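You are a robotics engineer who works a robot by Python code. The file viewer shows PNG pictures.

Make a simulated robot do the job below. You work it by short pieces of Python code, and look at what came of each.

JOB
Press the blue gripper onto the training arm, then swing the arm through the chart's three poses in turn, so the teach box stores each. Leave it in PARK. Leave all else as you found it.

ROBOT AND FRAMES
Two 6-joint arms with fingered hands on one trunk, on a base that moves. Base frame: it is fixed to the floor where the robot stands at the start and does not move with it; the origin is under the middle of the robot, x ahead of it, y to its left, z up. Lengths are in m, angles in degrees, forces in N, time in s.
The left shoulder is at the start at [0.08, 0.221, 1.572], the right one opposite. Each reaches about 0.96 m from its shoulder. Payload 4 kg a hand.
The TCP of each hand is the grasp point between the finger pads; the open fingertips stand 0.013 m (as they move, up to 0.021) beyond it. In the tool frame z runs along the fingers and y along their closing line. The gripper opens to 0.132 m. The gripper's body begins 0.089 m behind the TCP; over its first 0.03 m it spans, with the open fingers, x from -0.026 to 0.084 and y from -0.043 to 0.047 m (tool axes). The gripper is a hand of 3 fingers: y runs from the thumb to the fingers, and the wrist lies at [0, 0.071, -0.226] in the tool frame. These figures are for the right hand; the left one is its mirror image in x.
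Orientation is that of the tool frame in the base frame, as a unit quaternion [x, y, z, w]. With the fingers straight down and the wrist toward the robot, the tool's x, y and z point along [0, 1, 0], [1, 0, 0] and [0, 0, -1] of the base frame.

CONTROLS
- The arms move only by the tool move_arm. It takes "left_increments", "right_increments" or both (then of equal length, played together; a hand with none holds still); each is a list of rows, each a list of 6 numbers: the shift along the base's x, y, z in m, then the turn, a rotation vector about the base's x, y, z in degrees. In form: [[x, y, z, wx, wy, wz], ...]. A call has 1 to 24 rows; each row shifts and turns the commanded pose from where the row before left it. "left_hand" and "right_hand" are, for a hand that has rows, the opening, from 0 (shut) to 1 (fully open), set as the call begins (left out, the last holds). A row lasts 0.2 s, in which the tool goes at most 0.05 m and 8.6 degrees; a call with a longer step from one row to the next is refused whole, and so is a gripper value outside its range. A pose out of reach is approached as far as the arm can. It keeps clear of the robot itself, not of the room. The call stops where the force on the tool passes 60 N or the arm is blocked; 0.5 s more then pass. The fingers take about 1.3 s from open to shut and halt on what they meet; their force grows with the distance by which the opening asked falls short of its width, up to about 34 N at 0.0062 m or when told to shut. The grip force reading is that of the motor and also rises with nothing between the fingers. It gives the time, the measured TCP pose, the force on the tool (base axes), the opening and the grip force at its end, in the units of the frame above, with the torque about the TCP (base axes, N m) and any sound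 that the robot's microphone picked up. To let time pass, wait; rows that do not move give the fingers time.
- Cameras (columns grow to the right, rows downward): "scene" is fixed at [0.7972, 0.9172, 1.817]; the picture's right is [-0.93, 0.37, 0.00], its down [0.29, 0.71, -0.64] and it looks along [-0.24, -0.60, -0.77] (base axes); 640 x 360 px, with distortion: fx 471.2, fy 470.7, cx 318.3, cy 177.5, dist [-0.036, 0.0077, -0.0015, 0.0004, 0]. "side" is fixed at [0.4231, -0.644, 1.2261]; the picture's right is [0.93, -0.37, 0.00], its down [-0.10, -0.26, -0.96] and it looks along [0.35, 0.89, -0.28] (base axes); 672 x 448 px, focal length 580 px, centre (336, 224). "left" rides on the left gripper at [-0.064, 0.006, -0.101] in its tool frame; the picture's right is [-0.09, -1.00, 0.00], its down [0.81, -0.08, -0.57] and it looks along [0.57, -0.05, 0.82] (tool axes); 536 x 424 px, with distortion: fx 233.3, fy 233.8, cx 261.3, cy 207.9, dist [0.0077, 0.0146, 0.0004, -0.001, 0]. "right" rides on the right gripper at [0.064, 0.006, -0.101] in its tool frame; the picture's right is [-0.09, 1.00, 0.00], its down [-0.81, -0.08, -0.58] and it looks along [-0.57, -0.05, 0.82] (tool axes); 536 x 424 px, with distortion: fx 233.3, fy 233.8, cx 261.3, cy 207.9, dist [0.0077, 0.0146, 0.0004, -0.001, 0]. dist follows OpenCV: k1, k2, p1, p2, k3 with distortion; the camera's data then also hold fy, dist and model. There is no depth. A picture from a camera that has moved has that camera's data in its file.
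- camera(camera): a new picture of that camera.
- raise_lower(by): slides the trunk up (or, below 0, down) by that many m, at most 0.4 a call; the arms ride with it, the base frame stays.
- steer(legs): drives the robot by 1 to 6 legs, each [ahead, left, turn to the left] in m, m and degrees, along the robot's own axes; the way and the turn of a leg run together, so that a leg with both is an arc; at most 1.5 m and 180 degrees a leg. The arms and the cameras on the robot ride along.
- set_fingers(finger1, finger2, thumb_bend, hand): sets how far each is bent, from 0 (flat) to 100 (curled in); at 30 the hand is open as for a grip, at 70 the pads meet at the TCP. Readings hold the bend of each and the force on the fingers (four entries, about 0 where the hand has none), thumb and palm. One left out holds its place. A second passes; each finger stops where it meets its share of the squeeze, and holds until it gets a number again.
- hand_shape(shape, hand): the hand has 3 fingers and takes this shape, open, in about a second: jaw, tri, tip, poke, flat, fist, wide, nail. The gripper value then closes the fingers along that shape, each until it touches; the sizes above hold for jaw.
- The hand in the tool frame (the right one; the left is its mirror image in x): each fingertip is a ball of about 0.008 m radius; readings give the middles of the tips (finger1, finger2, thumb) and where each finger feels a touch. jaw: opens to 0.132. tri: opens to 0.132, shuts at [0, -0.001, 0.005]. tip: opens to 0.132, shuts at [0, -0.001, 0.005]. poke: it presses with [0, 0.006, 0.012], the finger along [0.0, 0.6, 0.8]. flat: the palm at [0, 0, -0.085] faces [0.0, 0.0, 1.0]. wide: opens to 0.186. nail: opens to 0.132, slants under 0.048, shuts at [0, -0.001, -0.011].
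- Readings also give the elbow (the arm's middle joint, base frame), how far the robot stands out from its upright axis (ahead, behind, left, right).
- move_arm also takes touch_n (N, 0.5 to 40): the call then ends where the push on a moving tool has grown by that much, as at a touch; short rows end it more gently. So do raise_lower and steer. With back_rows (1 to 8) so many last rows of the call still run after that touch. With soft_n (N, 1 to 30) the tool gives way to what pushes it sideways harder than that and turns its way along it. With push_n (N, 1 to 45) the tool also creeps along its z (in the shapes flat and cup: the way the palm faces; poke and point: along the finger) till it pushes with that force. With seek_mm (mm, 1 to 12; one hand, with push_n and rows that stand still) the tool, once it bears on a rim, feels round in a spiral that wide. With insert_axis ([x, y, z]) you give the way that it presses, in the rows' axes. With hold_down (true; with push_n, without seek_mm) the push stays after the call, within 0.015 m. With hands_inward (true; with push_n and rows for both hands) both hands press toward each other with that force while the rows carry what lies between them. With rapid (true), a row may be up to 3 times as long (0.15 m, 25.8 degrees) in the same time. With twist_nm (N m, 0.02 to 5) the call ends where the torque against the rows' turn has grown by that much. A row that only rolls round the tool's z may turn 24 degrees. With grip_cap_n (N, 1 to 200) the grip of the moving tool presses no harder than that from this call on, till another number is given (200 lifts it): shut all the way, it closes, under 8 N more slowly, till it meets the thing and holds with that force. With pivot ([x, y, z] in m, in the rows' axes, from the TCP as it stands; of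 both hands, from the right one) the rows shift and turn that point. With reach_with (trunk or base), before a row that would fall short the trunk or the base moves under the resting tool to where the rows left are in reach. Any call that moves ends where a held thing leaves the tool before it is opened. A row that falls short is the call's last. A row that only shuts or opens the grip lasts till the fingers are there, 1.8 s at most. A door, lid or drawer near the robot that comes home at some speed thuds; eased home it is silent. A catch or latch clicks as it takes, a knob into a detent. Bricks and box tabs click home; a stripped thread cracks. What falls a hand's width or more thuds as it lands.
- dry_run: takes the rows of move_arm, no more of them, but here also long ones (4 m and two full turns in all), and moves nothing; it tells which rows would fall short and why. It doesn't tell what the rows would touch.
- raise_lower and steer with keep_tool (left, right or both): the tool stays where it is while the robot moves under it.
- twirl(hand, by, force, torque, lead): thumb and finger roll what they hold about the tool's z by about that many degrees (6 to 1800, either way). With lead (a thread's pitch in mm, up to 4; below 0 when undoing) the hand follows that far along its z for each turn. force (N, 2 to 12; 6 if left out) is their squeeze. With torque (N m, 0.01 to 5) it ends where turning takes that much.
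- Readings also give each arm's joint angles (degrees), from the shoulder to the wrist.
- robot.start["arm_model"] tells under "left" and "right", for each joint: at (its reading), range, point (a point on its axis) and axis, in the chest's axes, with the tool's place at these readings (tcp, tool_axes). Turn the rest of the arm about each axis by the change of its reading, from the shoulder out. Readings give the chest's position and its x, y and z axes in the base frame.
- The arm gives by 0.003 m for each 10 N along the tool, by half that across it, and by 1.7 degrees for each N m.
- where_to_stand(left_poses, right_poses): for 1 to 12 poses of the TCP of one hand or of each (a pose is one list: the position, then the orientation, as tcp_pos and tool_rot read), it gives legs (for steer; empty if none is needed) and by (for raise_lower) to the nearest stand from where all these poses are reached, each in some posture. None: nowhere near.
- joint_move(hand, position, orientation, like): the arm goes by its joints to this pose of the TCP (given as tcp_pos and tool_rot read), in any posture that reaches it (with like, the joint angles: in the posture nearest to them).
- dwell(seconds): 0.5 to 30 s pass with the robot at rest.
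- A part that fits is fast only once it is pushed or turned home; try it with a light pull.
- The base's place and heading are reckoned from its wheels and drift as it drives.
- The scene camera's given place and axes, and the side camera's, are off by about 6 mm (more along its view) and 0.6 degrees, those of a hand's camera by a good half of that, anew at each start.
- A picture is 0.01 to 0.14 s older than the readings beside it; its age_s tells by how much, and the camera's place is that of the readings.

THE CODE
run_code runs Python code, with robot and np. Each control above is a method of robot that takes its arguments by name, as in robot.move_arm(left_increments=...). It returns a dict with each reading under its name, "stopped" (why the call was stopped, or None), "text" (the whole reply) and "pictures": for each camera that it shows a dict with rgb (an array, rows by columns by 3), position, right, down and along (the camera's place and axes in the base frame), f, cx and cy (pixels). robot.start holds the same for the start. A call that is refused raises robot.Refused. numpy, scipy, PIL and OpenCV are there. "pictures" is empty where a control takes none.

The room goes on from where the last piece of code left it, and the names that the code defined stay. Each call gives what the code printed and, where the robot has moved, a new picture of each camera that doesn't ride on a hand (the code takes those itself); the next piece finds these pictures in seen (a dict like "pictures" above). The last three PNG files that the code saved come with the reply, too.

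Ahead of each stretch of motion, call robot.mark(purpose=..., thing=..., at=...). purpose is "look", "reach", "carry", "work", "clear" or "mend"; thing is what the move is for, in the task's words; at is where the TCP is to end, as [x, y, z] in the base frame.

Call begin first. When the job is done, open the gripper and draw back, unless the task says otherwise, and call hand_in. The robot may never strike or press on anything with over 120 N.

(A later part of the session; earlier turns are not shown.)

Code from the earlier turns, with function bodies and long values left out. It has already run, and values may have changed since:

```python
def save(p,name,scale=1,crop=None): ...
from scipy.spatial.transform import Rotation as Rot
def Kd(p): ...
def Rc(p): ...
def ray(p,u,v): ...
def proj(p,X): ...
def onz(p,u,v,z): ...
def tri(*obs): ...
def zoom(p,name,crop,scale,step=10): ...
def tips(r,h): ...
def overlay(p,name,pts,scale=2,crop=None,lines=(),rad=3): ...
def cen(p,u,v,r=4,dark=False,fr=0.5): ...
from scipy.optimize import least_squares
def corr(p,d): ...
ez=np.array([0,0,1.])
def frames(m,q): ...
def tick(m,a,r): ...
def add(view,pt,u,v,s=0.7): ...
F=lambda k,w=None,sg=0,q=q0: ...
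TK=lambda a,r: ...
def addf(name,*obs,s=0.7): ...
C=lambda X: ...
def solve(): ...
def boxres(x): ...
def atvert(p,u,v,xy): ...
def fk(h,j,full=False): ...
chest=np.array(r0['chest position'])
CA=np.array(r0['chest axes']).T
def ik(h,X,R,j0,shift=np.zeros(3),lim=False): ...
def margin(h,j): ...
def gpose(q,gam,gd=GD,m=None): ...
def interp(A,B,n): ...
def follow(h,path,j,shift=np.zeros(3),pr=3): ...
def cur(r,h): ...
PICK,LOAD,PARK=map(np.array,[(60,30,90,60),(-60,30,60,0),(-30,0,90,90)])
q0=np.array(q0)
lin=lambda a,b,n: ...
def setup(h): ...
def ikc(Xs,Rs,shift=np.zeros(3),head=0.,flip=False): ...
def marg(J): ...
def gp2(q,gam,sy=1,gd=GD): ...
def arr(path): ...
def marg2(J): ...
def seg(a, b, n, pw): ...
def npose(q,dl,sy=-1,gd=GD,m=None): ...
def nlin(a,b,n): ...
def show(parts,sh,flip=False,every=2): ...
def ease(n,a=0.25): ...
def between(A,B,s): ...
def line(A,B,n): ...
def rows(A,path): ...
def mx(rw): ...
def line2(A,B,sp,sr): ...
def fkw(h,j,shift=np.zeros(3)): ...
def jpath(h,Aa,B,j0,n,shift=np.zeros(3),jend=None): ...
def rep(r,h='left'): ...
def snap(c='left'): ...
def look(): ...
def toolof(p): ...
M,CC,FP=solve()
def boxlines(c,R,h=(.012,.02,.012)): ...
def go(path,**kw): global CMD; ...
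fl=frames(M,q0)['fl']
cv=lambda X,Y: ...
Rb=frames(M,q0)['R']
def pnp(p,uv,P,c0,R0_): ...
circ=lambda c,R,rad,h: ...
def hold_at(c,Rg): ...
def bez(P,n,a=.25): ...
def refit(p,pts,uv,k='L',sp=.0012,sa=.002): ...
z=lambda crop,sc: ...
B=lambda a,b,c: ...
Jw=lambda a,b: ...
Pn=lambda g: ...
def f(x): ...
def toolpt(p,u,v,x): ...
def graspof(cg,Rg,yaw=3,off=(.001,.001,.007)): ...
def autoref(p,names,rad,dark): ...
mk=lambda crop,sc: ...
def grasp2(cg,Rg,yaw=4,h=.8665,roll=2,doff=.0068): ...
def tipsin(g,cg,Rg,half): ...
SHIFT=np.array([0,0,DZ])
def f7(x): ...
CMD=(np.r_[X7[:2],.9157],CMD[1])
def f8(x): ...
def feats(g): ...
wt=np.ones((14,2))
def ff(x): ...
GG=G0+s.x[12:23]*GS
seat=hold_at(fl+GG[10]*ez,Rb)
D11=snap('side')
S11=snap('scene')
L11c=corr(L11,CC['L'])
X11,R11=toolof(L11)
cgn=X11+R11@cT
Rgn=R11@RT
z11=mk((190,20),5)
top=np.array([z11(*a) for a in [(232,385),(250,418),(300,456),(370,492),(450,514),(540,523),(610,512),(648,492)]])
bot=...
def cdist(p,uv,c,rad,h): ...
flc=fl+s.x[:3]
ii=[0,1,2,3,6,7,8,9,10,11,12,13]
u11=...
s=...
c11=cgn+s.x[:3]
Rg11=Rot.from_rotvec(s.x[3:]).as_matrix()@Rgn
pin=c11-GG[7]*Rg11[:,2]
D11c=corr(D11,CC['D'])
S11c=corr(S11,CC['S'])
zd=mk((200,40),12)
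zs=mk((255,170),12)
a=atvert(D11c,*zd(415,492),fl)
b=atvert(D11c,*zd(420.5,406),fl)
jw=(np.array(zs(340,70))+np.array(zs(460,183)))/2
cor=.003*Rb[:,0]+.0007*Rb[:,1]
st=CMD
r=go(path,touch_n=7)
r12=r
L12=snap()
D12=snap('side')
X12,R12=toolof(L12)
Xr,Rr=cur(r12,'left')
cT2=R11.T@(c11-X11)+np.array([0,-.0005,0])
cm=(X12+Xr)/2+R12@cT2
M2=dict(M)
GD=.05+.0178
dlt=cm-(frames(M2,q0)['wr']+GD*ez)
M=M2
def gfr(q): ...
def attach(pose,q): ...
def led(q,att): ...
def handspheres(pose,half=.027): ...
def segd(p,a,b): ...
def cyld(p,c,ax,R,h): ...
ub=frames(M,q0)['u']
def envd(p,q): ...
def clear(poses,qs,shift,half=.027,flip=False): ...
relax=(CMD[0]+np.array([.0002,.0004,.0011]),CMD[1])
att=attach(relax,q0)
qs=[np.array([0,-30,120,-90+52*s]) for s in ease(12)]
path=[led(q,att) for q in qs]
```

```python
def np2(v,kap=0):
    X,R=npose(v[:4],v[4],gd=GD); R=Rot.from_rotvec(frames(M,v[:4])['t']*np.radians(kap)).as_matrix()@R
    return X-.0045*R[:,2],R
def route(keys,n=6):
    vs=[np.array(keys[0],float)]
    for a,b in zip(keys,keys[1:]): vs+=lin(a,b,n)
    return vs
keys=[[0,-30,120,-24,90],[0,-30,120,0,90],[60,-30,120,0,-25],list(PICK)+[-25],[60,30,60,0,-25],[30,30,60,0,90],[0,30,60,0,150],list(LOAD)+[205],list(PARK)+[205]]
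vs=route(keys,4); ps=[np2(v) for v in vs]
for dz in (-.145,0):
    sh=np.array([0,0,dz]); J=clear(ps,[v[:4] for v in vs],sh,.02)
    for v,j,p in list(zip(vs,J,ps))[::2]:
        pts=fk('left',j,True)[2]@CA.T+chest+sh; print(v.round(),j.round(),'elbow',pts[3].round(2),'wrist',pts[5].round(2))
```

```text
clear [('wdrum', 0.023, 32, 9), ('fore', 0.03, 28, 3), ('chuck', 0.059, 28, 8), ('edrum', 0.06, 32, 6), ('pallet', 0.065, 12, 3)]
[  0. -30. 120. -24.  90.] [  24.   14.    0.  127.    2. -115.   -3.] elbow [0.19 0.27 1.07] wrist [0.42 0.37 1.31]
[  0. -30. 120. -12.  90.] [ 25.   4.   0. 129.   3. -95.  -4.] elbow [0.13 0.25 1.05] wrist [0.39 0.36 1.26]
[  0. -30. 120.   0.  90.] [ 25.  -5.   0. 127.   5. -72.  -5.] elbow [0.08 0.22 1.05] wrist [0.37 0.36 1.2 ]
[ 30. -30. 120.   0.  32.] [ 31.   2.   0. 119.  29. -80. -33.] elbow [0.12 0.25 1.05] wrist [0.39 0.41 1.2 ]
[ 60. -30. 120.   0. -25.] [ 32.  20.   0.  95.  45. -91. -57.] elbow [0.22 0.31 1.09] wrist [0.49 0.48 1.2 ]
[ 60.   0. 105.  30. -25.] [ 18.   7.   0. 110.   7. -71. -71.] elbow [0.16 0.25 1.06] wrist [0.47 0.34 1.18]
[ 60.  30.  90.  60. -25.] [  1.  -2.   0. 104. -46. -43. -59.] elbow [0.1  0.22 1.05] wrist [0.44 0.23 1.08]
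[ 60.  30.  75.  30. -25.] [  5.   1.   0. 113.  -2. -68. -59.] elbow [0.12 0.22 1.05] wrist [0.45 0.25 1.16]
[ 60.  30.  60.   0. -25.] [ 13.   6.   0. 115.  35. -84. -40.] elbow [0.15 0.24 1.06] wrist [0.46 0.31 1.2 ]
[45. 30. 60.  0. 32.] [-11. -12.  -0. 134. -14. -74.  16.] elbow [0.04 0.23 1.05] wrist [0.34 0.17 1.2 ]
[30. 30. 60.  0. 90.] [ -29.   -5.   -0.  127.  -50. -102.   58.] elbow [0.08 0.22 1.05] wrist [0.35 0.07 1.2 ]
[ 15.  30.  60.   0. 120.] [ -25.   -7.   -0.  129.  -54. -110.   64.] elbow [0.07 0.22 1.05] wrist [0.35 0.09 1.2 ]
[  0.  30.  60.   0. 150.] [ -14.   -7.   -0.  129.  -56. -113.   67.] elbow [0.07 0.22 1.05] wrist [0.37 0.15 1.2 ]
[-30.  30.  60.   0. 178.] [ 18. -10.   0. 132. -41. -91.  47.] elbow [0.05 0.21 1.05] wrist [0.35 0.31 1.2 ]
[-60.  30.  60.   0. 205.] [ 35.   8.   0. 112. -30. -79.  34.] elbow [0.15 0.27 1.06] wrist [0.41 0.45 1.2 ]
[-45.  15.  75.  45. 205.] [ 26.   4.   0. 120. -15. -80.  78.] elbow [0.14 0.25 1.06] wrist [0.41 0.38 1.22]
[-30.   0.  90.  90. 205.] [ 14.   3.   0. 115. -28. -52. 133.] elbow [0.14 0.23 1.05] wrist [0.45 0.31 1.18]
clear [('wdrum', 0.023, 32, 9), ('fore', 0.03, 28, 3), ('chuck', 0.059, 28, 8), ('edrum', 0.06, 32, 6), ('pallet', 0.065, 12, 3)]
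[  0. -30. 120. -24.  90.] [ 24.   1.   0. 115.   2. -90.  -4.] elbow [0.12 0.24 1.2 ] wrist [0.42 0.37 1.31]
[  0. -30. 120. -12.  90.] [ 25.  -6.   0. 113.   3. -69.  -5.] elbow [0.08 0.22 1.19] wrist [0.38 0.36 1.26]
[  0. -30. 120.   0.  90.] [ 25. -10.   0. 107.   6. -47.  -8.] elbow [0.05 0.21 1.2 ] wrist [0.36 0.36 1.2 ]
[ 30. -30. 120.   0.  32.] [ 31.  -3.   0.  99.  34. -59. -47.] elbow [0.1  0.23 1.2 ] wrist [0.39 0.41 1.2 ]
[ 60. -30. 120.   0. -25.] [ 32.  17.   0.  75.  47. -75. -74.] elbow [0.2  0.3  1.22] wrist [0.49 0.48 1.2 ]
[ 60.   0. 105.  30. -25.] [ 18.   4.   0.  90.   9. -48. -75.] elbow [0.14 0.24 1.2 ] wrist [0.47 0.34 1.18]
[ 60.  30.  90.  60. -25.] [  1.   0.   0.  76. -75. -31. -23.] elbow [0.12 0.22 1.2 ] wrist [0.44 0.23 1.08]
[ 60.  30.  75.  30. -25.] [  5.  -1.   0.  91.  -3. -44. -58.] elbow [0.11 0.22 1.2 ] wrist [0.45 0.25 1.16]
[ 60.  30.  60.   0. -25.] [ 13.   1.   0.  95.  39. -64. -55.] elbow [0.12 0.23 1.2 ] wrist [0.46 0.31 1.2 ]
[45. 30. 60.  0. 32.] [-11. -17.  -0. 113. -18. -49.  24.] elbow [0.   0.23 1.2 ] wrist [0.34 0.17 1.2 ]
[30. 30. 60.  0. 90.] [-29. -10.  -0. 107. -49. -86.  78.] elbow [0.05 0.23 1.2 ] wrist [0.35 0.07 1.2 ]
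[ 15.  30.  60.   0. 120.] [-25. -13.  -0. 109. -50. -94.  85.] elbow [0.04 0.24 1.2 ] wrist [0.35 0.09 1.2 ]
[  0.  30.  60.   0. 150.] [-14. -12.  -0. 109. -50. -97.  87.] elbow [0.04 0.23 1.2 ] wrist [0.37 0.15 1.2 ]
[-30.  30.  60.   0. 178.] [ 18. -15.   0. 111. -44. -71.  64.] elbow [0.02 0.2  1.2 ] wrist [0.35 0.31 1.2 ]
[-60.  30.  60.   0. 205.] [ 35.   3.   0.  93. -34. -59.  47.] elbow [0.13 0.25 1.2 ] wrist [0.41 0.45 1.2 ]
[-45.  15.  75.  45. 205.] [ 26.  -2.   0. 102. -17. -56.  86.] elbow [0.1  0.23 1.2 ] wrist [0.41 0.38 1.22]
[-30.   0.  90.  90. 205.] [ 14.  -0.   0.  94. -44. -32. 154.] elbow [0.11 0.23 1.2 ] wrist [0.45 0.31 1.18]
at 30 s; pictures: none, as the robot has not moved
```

```python
qa=np.array([0,-30,120,-32])
qs=[q0+(qa-q0)*s for s in ease(13)]
path=[led(q,att) for q in qs]; clear(path,qs,SHIFT)
robot.mark(purpose='work',thing='training arm',at=[float(x) for x in path[-1][0]])
def jt(r,q):
    X,R=cur(r,'left'); Fv=-np.array(r['left_ft_force']); Tv=-np.array(r['left_ft_torque']); f=frames(M,q)
    mo=lambda c,ax:float(((np.cross(X-c,Fv)+Tv)@ax).round(2))
    print('  applied: base',mo(f['sh'],ez),'shoulder',mo(f['sh'],f['t']),'elbow',mo(f['el'],f['t']),'wrist',mo(f['wr'],f['t']),'F(n,t,d)',(f['R'].T@Fv).round(1),'M(n,t,d)',(f['R'].T@Tv).round(2))
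def disp(name='d.png'):
    p=snap('side'); save(p,name,3,(330,250,560,420)); return p
r=go(path,touch_n=14); jt(r,qa); r13=r
L13=snap(); save(L13,'a.png',2); D13=disp()
```

```text
clear [('table', 0.036, 12, 2), ('wdrum', 0.042, 0, 9), ('pallet', 0.053, 12, 2), ('fore', 0.058, 12, 3), ('sdrum', 0.066, 12, 3)]
t 33.9 stopped None pos [0.5934 0.4364 1.1614] F [0.0, 1.5, 0.4] T [0.01, -0.02, -0.02] open 0.036 grip 17.7
  J [15.2, 15.1, 0.0, 61.2, -138.6, -81.8, 84.2] ff [8.5, 6.8, 0.0, 0.1, 16.3, 0.0] tips [[-0.0122, 0.025, 0.0054], [0.0124, 0.0224, 0.0045], [-0.0002, -0.0274, 0.0043]] chest [0.0018, 0.001, 1.4268]
  > left_touch: [[-0.0113, 0.02, 0.0038], [0.0122, 0.0179, 0.0047], [-0.0007, -0.0212, 0.0035]]
  > left joints allow a turn about the tool's z of: [40.0, -60.0]
  err [ 0.0015  0.001  -0.0006] [ 0.25 -0.26  0.21]
  applied: base 0.19 shoulder 0.12 elbow 0.08 wrist 0.02 F(n,t,d) [0.6 1.4 0.2] M(n,t,d) [-0.02 -0.02  0.01]
at 34 s; pictures: scene, side, a.png, d.png
```

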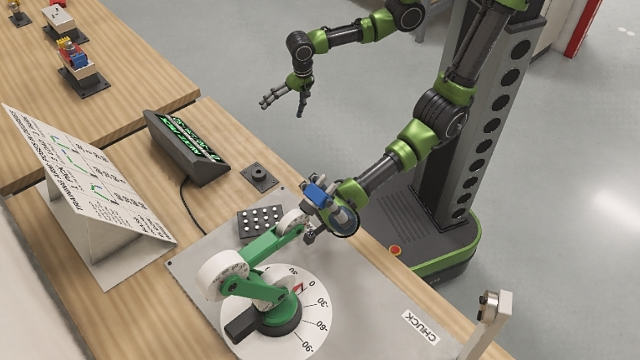

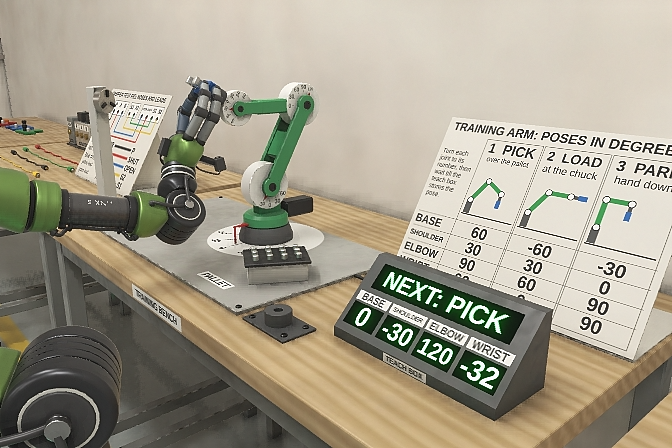

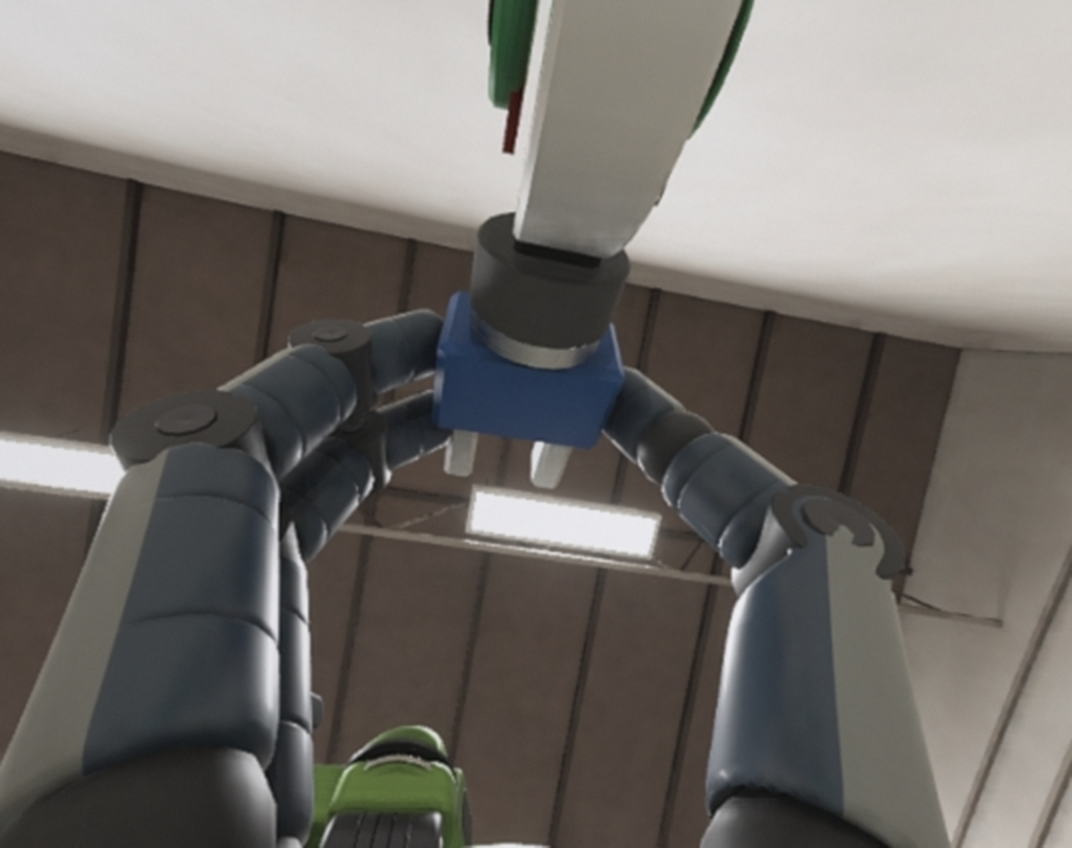

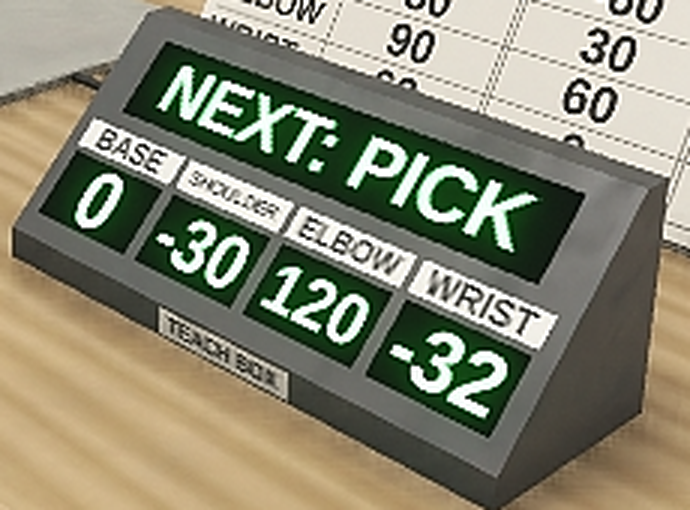

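```python
def fingers(pose,half):
    k=(half-.023)/(.0453-.023); dip=.0334+k*.018; kn=.0485+k*.009; out=[]
    for x,sg in [(0,-1),(.012,1),(-.012,1)]:
        P_=np.array([[x,sg*half,.0045],[x,sg*dip,-.016],[x,sg*kn,-.049],[x,sg*.035,-.09]]); rad=[.0085,.0095,.012,.012]
        for i in range(3):
            for a in (0,.25,.5,.75): out.append((pose[0]+pose[1]@(P_[i]+(P_[i+1]-P_[i])*a),rad[i]+(rad[i+1]-rad[i])*a))
    out.append((pose[0]+pose[1]@np.array([0,0,-.135]),.05)); out.append((pose[0]+pose[1]@np.array([-.066,.006,-.103]),.02))
    return out
def boxd(p,c,h): return np.linalg.norm(np.maximum(np.abs(p-c)-h,0))
def linkd(p,q):
    c,R=gfr(q); l=R.T@(p-c); f=frames(M,q)
    return min(boxd(l,0,np.array([.0133,.0209,.0127])),boxd(l,np.array([0,0,.024]),np.array([.0063,.0175,.0125])),cyld(l,np.array([0,0,-.023]),ez,.016,.0105),cyld(p,f['wr'],f['t'],.034,.012),segd(p,f['el'],f['wr'])-.02)
def fclear(poses,q,half): return np.array([min(linkd(p,q)-r_ for p,r_ in fingers(ps,half)) for ps in poses]).round(3)
KAP=14
tg=np2(list(qa)+[90],KAP); st=CMD
print('angle',np.degrees(Rot.from_matrix(tg[1]@st[1].T).magnitude()))
def regrasp(st,tg,n,back):
    ss=ease(n,.2); out=[]
    for s_ in ss:
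        X,R=between(st,tg,s_); out.append((X-back*np.sin(np.pi*s_)*R[:,2],R))
    return out
for back in (0,.015):
    path=regrasp(st,tg,18,back); print(back,fclear(path,qa,.048),mx(rows(st,path)))
    J=clear(path,[qa]*len(path),SHIFT,.048)
print(J.round()[1::2])
```

```text
angle 113.77460116554936
0 [0.018 0.018 0.018 0.015 0.013 0.012 0.011 0.01  0.011 0.012 0.014 0.017
 0.018 0.019 0.02  0.021 0.022 0.022] (np.float64(0.0002), np.float64(7.6))
clear [('table', 0.04, 0, 2), ('wdrum', 0.044, 0, 3), ('pallet', 0.055, 0, 2), ('fore', 0.059, 0, 3), ('sdrum', 0.068, 0, 3)]
0.015 [0.018 0.018 0.017 0.015 0.014 0.011 0.009 0.008 0.008 0.01  0.013 0.016
 0.017 0.019 0.021 0.022 0.022 0.022] (np.float64(0.003), np.float64(7.6))
clear [('table', 0.04, 0, 2), ('wdrum', 0.045, 0, 3), ('pallet', 0.055, 0, 2), ('fore', 0.06, 0, 3), ('sdrum', 0.068, 0, 3)]
[[  13.   11.    0.   69. -133.  -76.   80.]
 [  10.    5.    0.   82. -119.  -67.   70.]
 [   7.   -1.    0.   96. -100.  -60.   55.]
 [   5.   -4.    0.  108.  -77.  -59.   38.]
 [   7.   -5.    0.  119.  -55.  -64.   21.]
 [  10.   -3.    0.  126.  -34.  -75.    7.]
 [  16.    2.    0.  130.  -17.  -90.   -1.]
 [  22.    8.    0.  130.   -3. -102.   -4.]
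 [  25.   11.    0.  128.    3. -108.   -3.]]
at 34 s; pictures: none, as the robot has not moved
```

```python
path=[st]+regrasp(st,tg,17,0)
t=robot.dry_run(left_increments=rows(CMD,path))['text']; print(t,mx(rows(CMD,path))); assert 'every row' in t
robot.mark(purpose='reach',thing='training arm',at=[float(x) for x in tg[0]])
r=go(path,left_hand=.6); r14=r
L14=snap(); D14=disp()
overlay(corr(L14,CC['L']),'a.png',tips(r,'left'),3,(110,60,430,330),boxlines(*gfr(qa),GG[:3]))
```

```text
every row is in reach
left fingertips at the last pose, as now bent (base frame): [[0.61, 0.431, 1.184], [0.602, 0.454, 1.182], [0.59, 0.437, 1.134]] (np.float64(0.0002), np.float64(8.0))
t 39.0 stopped None pos [0.5945 0.4367 1.1628] F [-0.4, -0.5, 1.2] T [-0.01, 0.0, -0.04] open 0.0784 grip 0.2
  J [24.3, 11.3, 0.0, 127.7, 2.2, -106.9, -3.2] ff [0.1, 0.0, 0.0, 0.0, 0.1, 0.0] tips [[-0.0117, 0.0464, 0.0055], [0.0124, 0.0472, 0.0052], [0.0005, -0.0473, 0.0042]] chest [0.0017, 0.001, 1.4268]
  > left joints allow a turn about the tool's z of: [160.0, -170.0]
  err [ 0.      0.0003 -0.0005] [0.22 0.14 0.24]
at 39 s; pictures: scene, side, d.png, a.png
```

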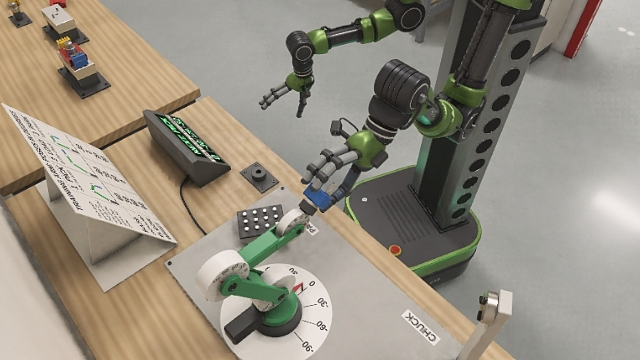

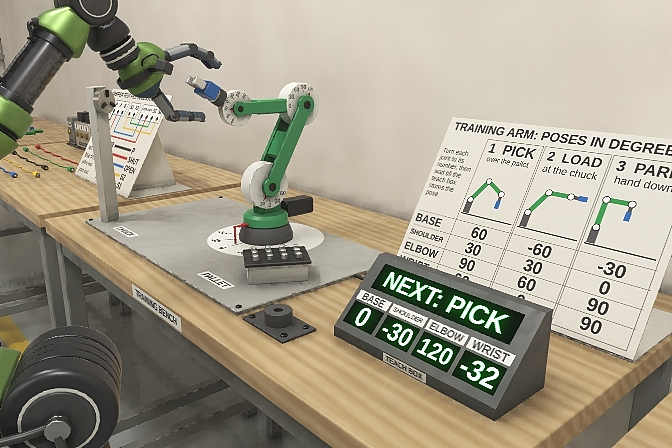

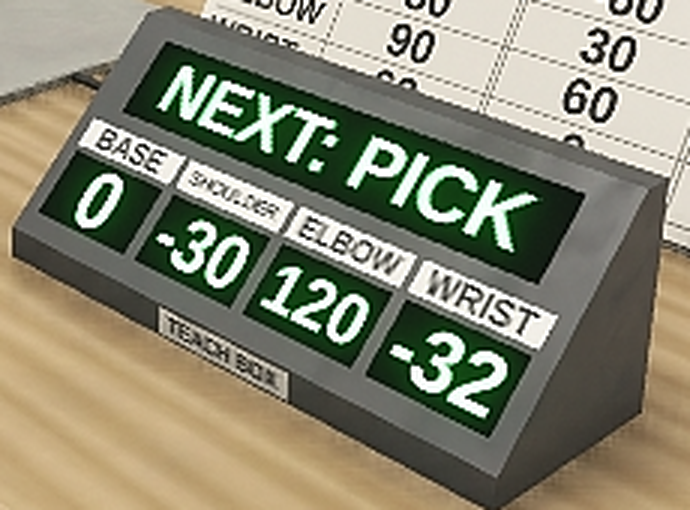

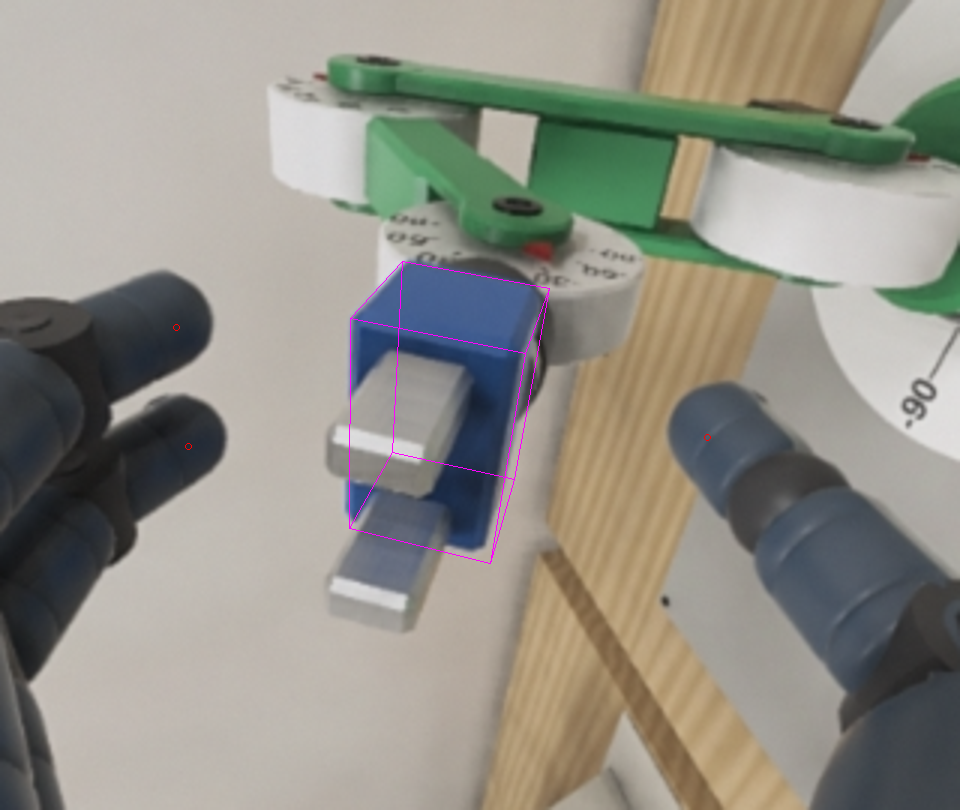

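```python
BIAS=-.002
def np3(v,kap=0,bias=None):
    X,R=npose(v[:4],v[4],gd=GD+(BIAS if bias is None else bias)); R=Rot.from_rotvec(frames(M,v[:4])['t']*np.radians(kap)).as_matrix()@R
    return X-.0045*R[:,2],R
r=go([np3(list(qa)+[90],KAP)],left_hand=.05,grip_cap_n=8); jt(r,qa); r15=r
def tipsg(r,q):
    c,R=gfr(q); print('  tips in gripper frame (n,t,d)',((tips(r,'left')-c)@R).round(4).tolist())
tipsg(r,qa)
L15=snap(); D15=disp()
overlay(corr(L15,CC['L']),'a.png',tips(r,'left'),3,(110,60,430,330),boxlines(*gfr(qa),GG[:3]))
```

```text
t 39.8 stopped None pos [0.5969 0.4376 1.1615] F [0.5, -0.3, -0.7] T [0.04, 0.01, 0.0] open 0.0354 grip 0.0
  J [24.3, 11.5, 0.0, 127.2, 2.3, -106.7, -3.2] ff [0.0, 0.1, 0.1, 0.0, 0.0, 0.1] tips [[-0.0125, 0.0272, 0.0054], [0.0117, 0.0262, 0.0048], [0.0003, -0.0271, 0.0034]] chest [0.0017, 0.0009, 1.4268]
  > left joints allow a turn about the tool's z of: [160.0, -170.0]
  err [ 0.0008  0.0006 -0.0008] [0.14 0.19 0.2 ]
  applied: base -0.05 shoulder -0.02 elbow -0.14 wrist -0.03 F(n,t,d) [-0.4 -0.5  0.7] M(n,t,d) [ 0.02 -0.    0.03]
  tips in gripper frame (n,t,d) [[-0.0265, 0.0122, 0.0023], [-0.0254, -0.012, 0.0028], [0.0267, -0.0007, -0.0087]]
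at 40 s; pictures: scene, side, d.png, a.png
```

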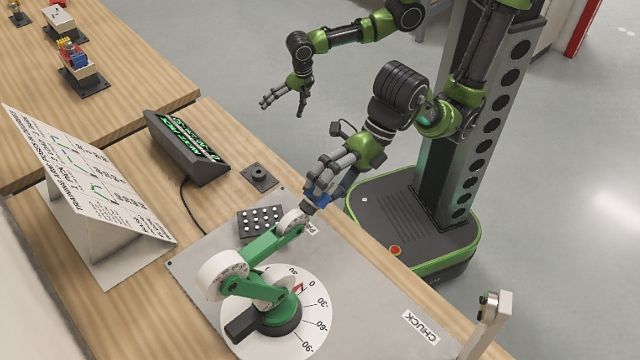

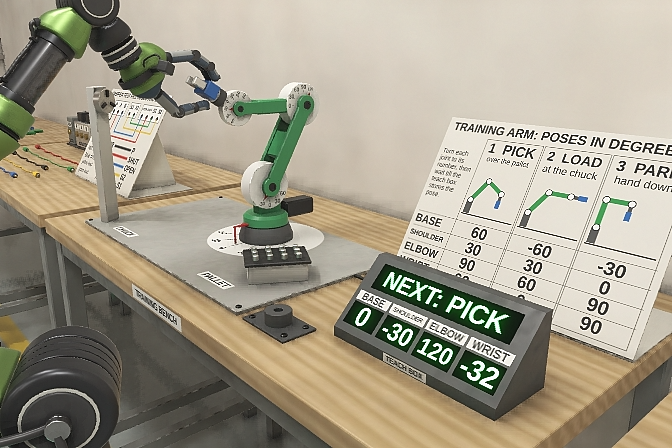

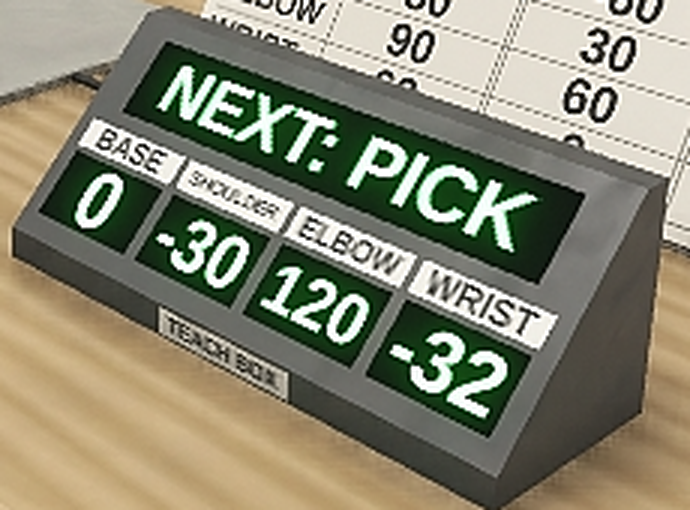

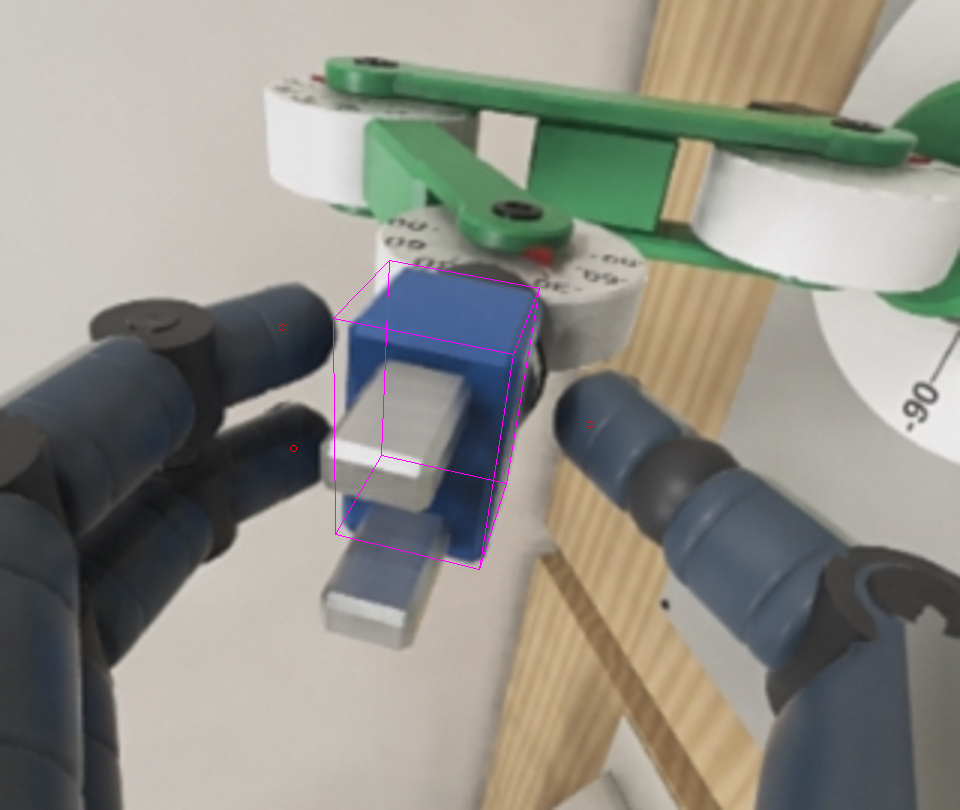

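```python
sm=lambda x:(lambda y:3*y*y-2*y**3)(np.clip(x,0,1))
n=20; vs=[];ps=[]
for i,s_ in enumerate(ease(n,.3)):
    k=sm((i+1)/5); b=max(0,(s_-.04)/.96)
    v=np.array([60*b,-30,120,-32+14*k,90-98*b]); vs.append(v); ps.append(np3(v,KAP*(1-k)))
J=clear(ps,[v[:4] for v in vs],SHIFT,.02); print(J.round()[1::3],mx(rows(CMD,ps)))
t=robot.dry_run(left_increments=rows(CMD,ps))['text']; print(t); assert 'every row' in t
r=go([CMD],left_hand=.05,grip_cap_n=8); jt(r,qa); tipsg(r,qa)
assert r['left_finger_force']>5
robot.mark(purpose='work',thing='training arm',at=[float(x) for x in ps[-1][0]])
r=go(ps); qb=vs[-1][:4]; jt(r,qb); tipsg(r,qb); r16=r
L16=snap(); D16=disp()
overlay(corr(L16,CC['L']),'a.png',tips(r,'left'),3,(110,60,430,330),boxlines(*gfr(qb),GG[:3]))
```

```text
clear [('wdrum', 0.034, 19, 8), ('fore', 0.05, 19, 8), ('edrum', 0.127, 19, 5), ('sdrum', 0.129, 19, 6), ('upper', 0.132, 19, 5)]
[[  25.   10.    0.  128.    3. -107.   -3.]
 [  26.    9.    0.  128.    9. -105.   -5.]
 [  28.    9.    0.  125.   19. -103.   -7.]
 [  29.   10.    0.  121.   28.  -98.  -11.]
 [  30.   11.    0.  114.   37.  -93.  -18.]
 [  30.   13.    0.  108.   43.  -89.  -25.]
 [  30.   15.    0.  104.   46.  -87.  -29.]] (np.float64(0.0089), np.float64(3.1))
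every row is in reach
left fingertips at the last pose, as now bent (base frame): [[0.687, 0.354, 1.169], [0.693, 0.376, 1.162], [0.686, 0.352, 1.124]]
t 40.8 stopped None pos [0.5974 0.4378 1.1613] F [2.2, -0.8, 0.4] T [-0.01, 0.07, -0.01] open 0.0242 grip 7.9
  J [24.3, 11.6, 0.0, 127.1, 2.3, -106.7, -3.2] ff [3.4, 3.9, 0.1, 0.1, 6.8, 0.1] tips [[-0.0118, 0.0198, 0.0044], [0.0112, 0.02, 0.0051], [-0.0003, -0.0204, 0.0038]] chest [0.002, 0.001, 1.4268]
  > left_touch: [[-0.0114, 0.0134, 0.0031], [0.0123, 0.0142, 0.0039], [0.0008, -0.013, 0.0049]]
  > left joints allow a turn about the tool's z of: [160.0, -170.0]
  err [ 0.0013  0.0008 -0.001 ] [0.27 0.22 0.29]
  applied: base -0.17 shoulder 0.46 elbow 0.22 wrist 0.16 F(n,t,d) [ 1.3 -1.5  1.3] M(n,t,d) [-0.    0.07  0.02]
  tips in gripper frame (n,t,d) [[-0.0192, 0.0115, 0.0009], [-0.0196, -0.0115, 0.0005], [0.02, -0.0001, -0.008]]
t 45.2 stopped None pos [0.6818 0.3605 1.1442] F [-2.2, -0.9, 0.6] T [0.0, 0.06, 0.05] open 0.0239 grip 8.2
  J [30.4, 14.9, 0.0, 103.5, 46.3, -86.7, -29.1] ff [3.5, 3.9, 0.0, 0.0, 8.0, 0.1] tips [[-0.0118, 0.0198, 0.0044], [0.0112, 0.02, 0.0051], [0.0, -0.0193, 0.0021]] chest [0.0021, 0.0007, 1.4265]
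  > left_touch: [[-0.0113, 0.0131, 0.0046], [0.0121, 0.0153, 0.0031], [0.0, -0.0115, 0.0041]]
  > left joints allow a turn about the tool's z of: [120.0, -220.0]
  err [-0.001   0.0023 -0.0019] [-0.16  0.16  0.26]
  applied: base 0.18 shoulder -0.14 elbow 0.11 wrist 0.02 F(n,t,d) [ 0.2  2.  -1.4] M(n,t,d) [0.07 0.01 0.04]
  tips in gripper frame (n,t,d) [[-0.0186, -0.0031, 0.007], [-0.0188, 0.0007, -0.0157], [0.0205, -0.0038, -0.0049]]
at 45 s; pictures: scene, side, d.png, a.png
```

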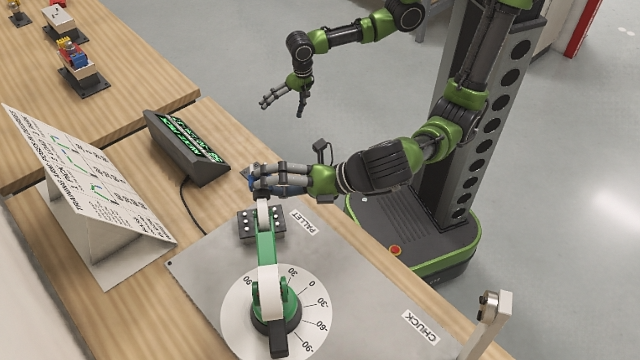

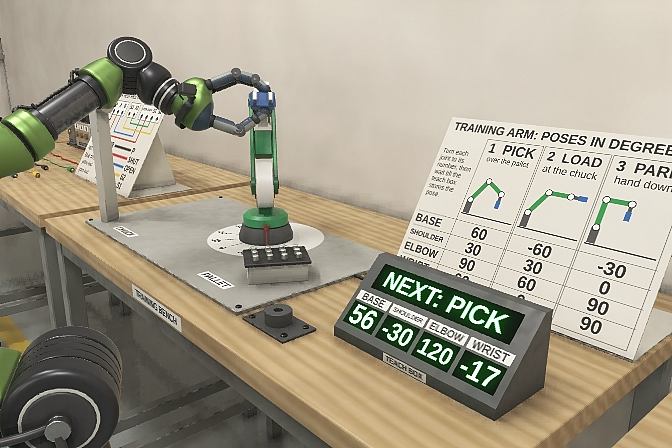

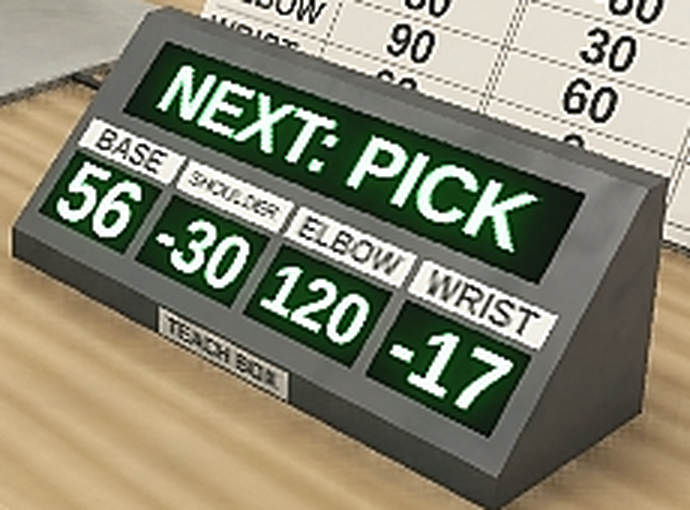

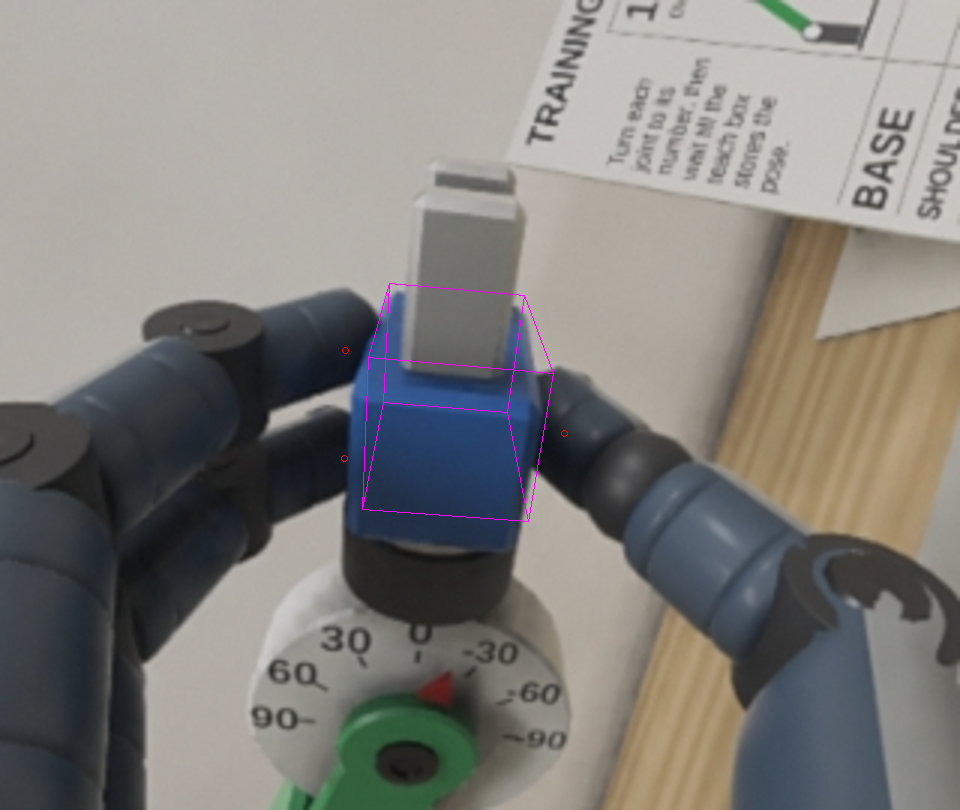

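```python
qb=np.array([56,-30,120,-17]); tipsg(r16,qb)
X16,R16=toolof(L16); print(X16-CMD[0])
f_=frames(M,qb)
overlay(corr(L16,CC['L']),'a.png',[f_['wr']-.0157*f_['t']],5,(180,100,330,340),boxlines(*gfr(qb),GG[:3])+[circ(*gfr(qb),.016,-.0178)])
zoom(D16,'b.png',(200,55,300,155),10,5)
```

```text
tips in gripper frame (n,t,d) [[-0.02, 0.0056, 0.0066], [-0.0198, 0.0079, -0.0163], [0.0194, 0.005, -0.0046]]
[-0.0017  0.0006  0.0001]
at 45 s; pictures: a.png, b.png
```

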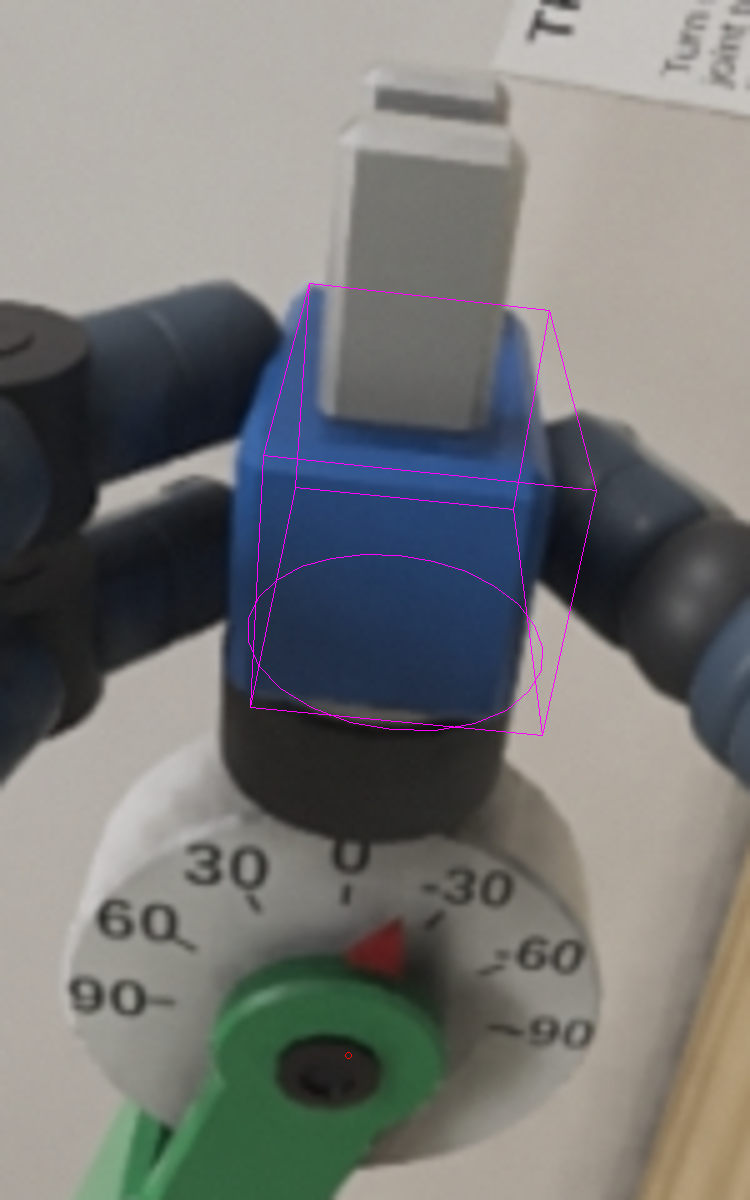

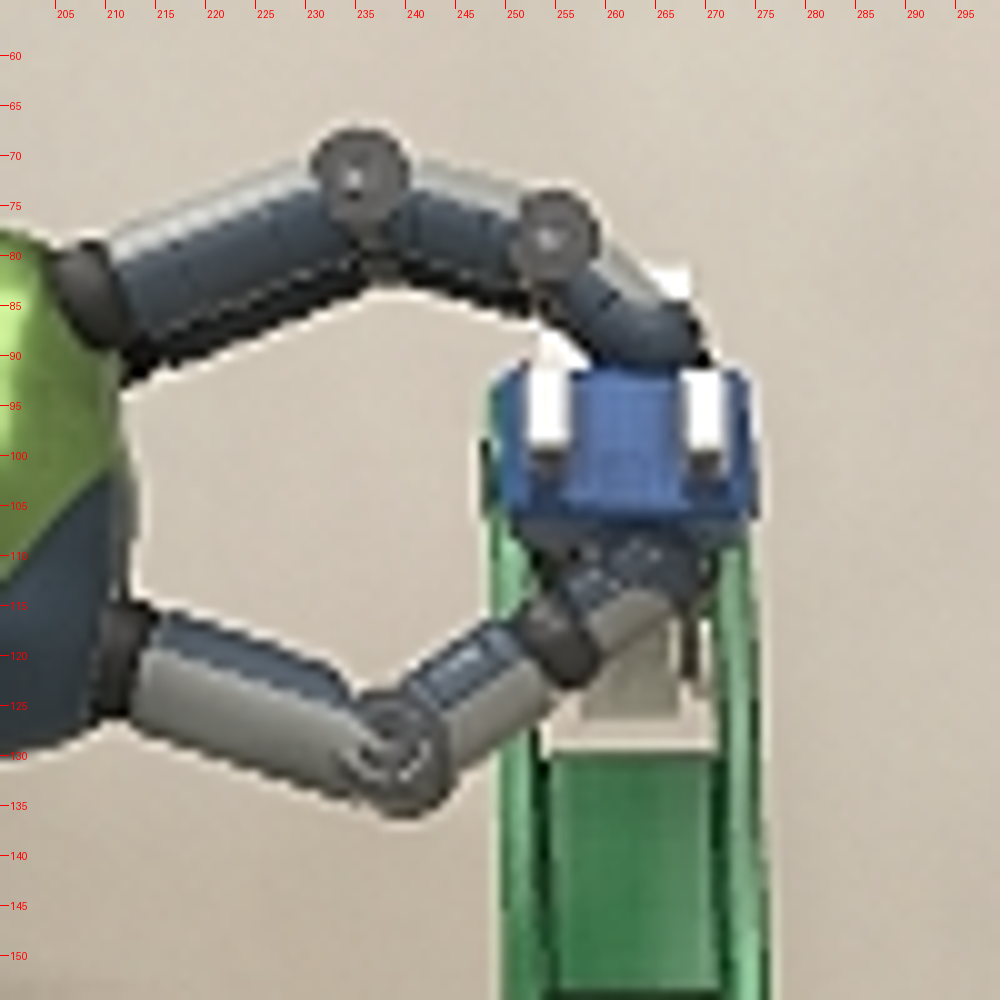

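```python
att=attach(CMD,qb); print(att)
qc=np.array([60,30,90,-17]); qm=qb+(qc-qb)/3
r=go([CMD],left_hand=0.0,grip_cap_n=32); jt(r,qb); tipsg(r,qb)
qs=[qb+(qm-qb)*s for s in ease(8)]; ps=[led(q,att) for q in qs]; clear(ps,qs,SHIFT,.02)
robot.mark(purpose='work',thing='training arm',at=[float(x) for x in led(PICK,att)[0]])
r=go(ps,touch_n=25); jt(r,qm); tipsg(r,qm); r17=r
L17=snap(); D17=disp(); save(L17,'a.png',3,(110,60,430,380))
```

```text
(array([-0.0011,  0.0041, -0.0026]), array([[ 0.0151, -0.9996, -0.0227],
       [ 0.0731, -0.0216,  0.9971],
       [-0.9972, -0.0167,  0.0728]]))
t 45.9 stopped None pos [0.6831 0.3605 1.1442] F [-2.6, -1.1, 1.3] T [-0.01, 0.01, 0.01] open 0.0239 grip 31.6
  J [30.4, 14.9, 0.0, 103.4, 46.3, -86.5, -29.2] ff [14.3, 14.2, 0.0, 0.0, 30.3, 0.1] tips [[-0.0126, 0.019, 0.0054], [0.0117, 0.0193, 0.0039], [-0.0005, -0.019, 0.0033]] chest [0.0024, 0.0004, 1.4265]
  > left_touch: [[-0.0112, 0.0148, 0.0058], [0.0121, 0.015, 0.003], [-0.0008, -0.011, 0.0021]]
  > left joints allow a turn about the tool's z of: [120.0, -220.0]
  err [ 0.0003  0.0023 -0.0019] [-0.05  0.13  0.15]
  applied: base 0.27 shoulder -0.13 elbow 0.25 wrist 0.06 F(n,t,d) [ 0.7  2.2 -2. ] M(n,t,d) [0.01 0.01 0.  ]
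  tips in gripper frame (n,t,d) [[-0.0193, 0.0078, 0.0072], [-0.0191, 0.008, -0.0172], [0.019, 0.0074, -0.0043]]
clear [('wdrum', 0.031, 7, 8), ('fore', 0.047, 7, 8), ('edrum', 0.13, 0, 5), ('sdrum', 0.132, 0, 6), ('upper', 0.134, 0, 5)]
t 48.9 stopped None pos [0.6725 0.3011 1.1302] F [-0.1, 0.4, -0.2] T [0.01, -0.01, 0.05] open 0.0239 grip 32.4
  J [22.6, 7.9, 0.0, 111.0, 35.4, -79.1, -29.7] ff [14.7, 14.5, 0.1, 0.0, 30.2, 0.0] tips [[-0.0126, 0.019, 0.0054], [0.0117, 0.0193, 0.0039], [-0.0007, -0.0161, 0.0023]] chest [0.0026, 0.0005, 1.4264]
  > left_touch: [[-0.0107, 0.0141, 0.0051], [0.011, 0.0147, 0.0023], [0.0005, -0.0124, 0.0034]]
  > left joints allow a turn about the tool's z of: [110.0, -200.0]
  > heard: pop
  err [ 0.0002  0.001  -0.0002] [-0.07 -0.1   0.23]
  applied: base -0.02 shoulder 0.01 elbow -0.06 wrist -0.02 F(n,t,d) [-0.2  0.2  0.4] M(n,t,d) [ 0.05 -0.01 -0.01]
  tips in gripper frame (n,t,d) [[-0.0204, 0.008, 0.0089], [-0.0203, 0.0082, -0.0154], [0.015, 0.0066, -0.0025]]
at 49 s; pictures: scene, side, d.png, a.png
```

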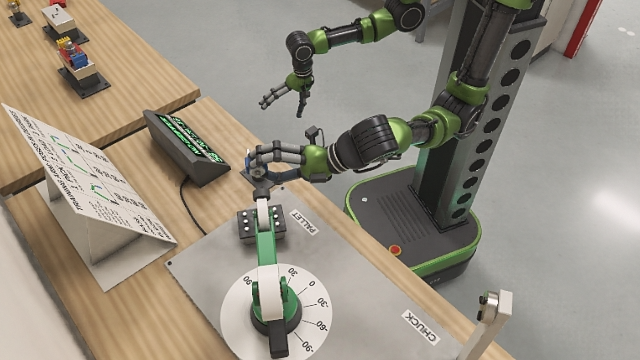

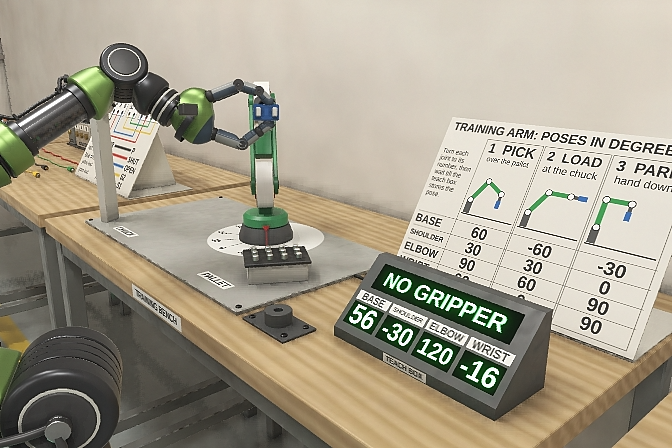

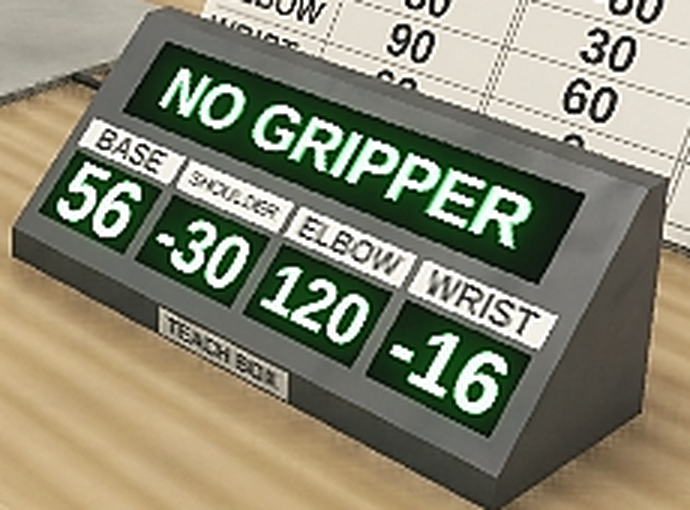

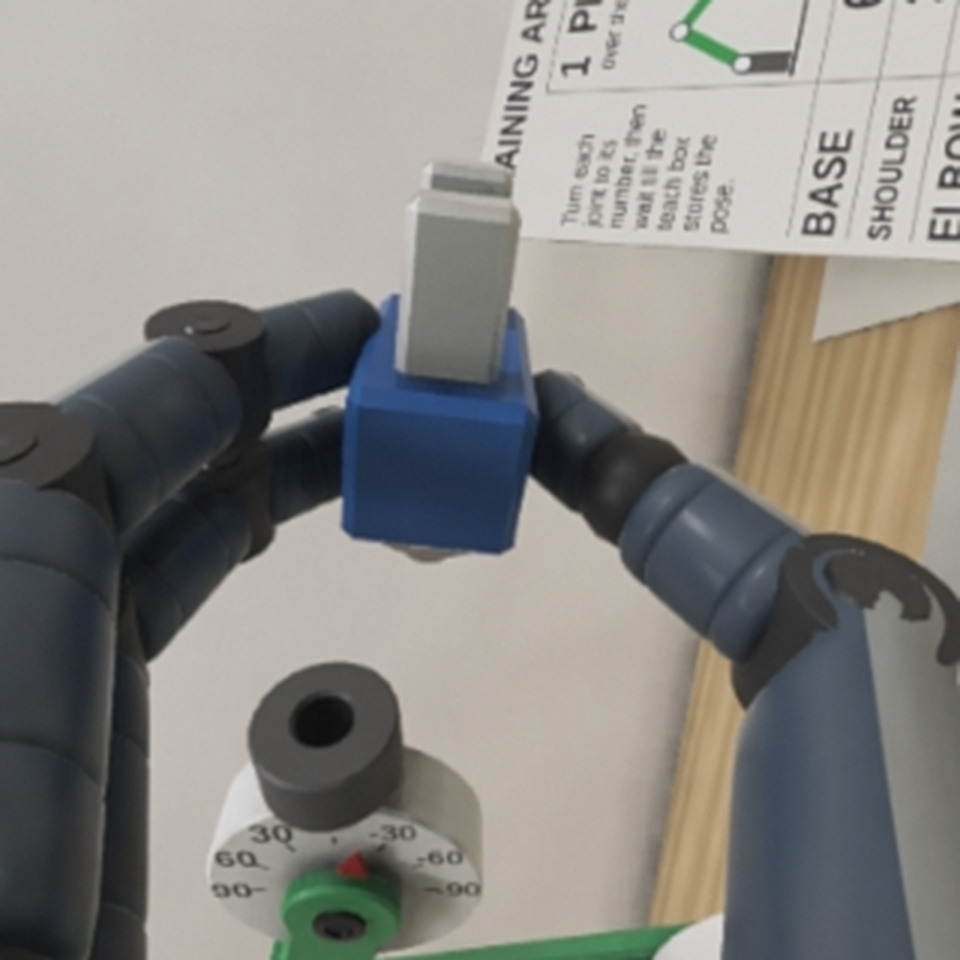

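```python
zoom(L17,'a.png',(205,100,315,260),7,5); zoom(L17,'b.png',(170,270,290,390),8,5); zoom(L16,'c.png',(205,100,315,260),7,5)
```

```text
at 49 s; pictures: a.png, b.png, c.png
```

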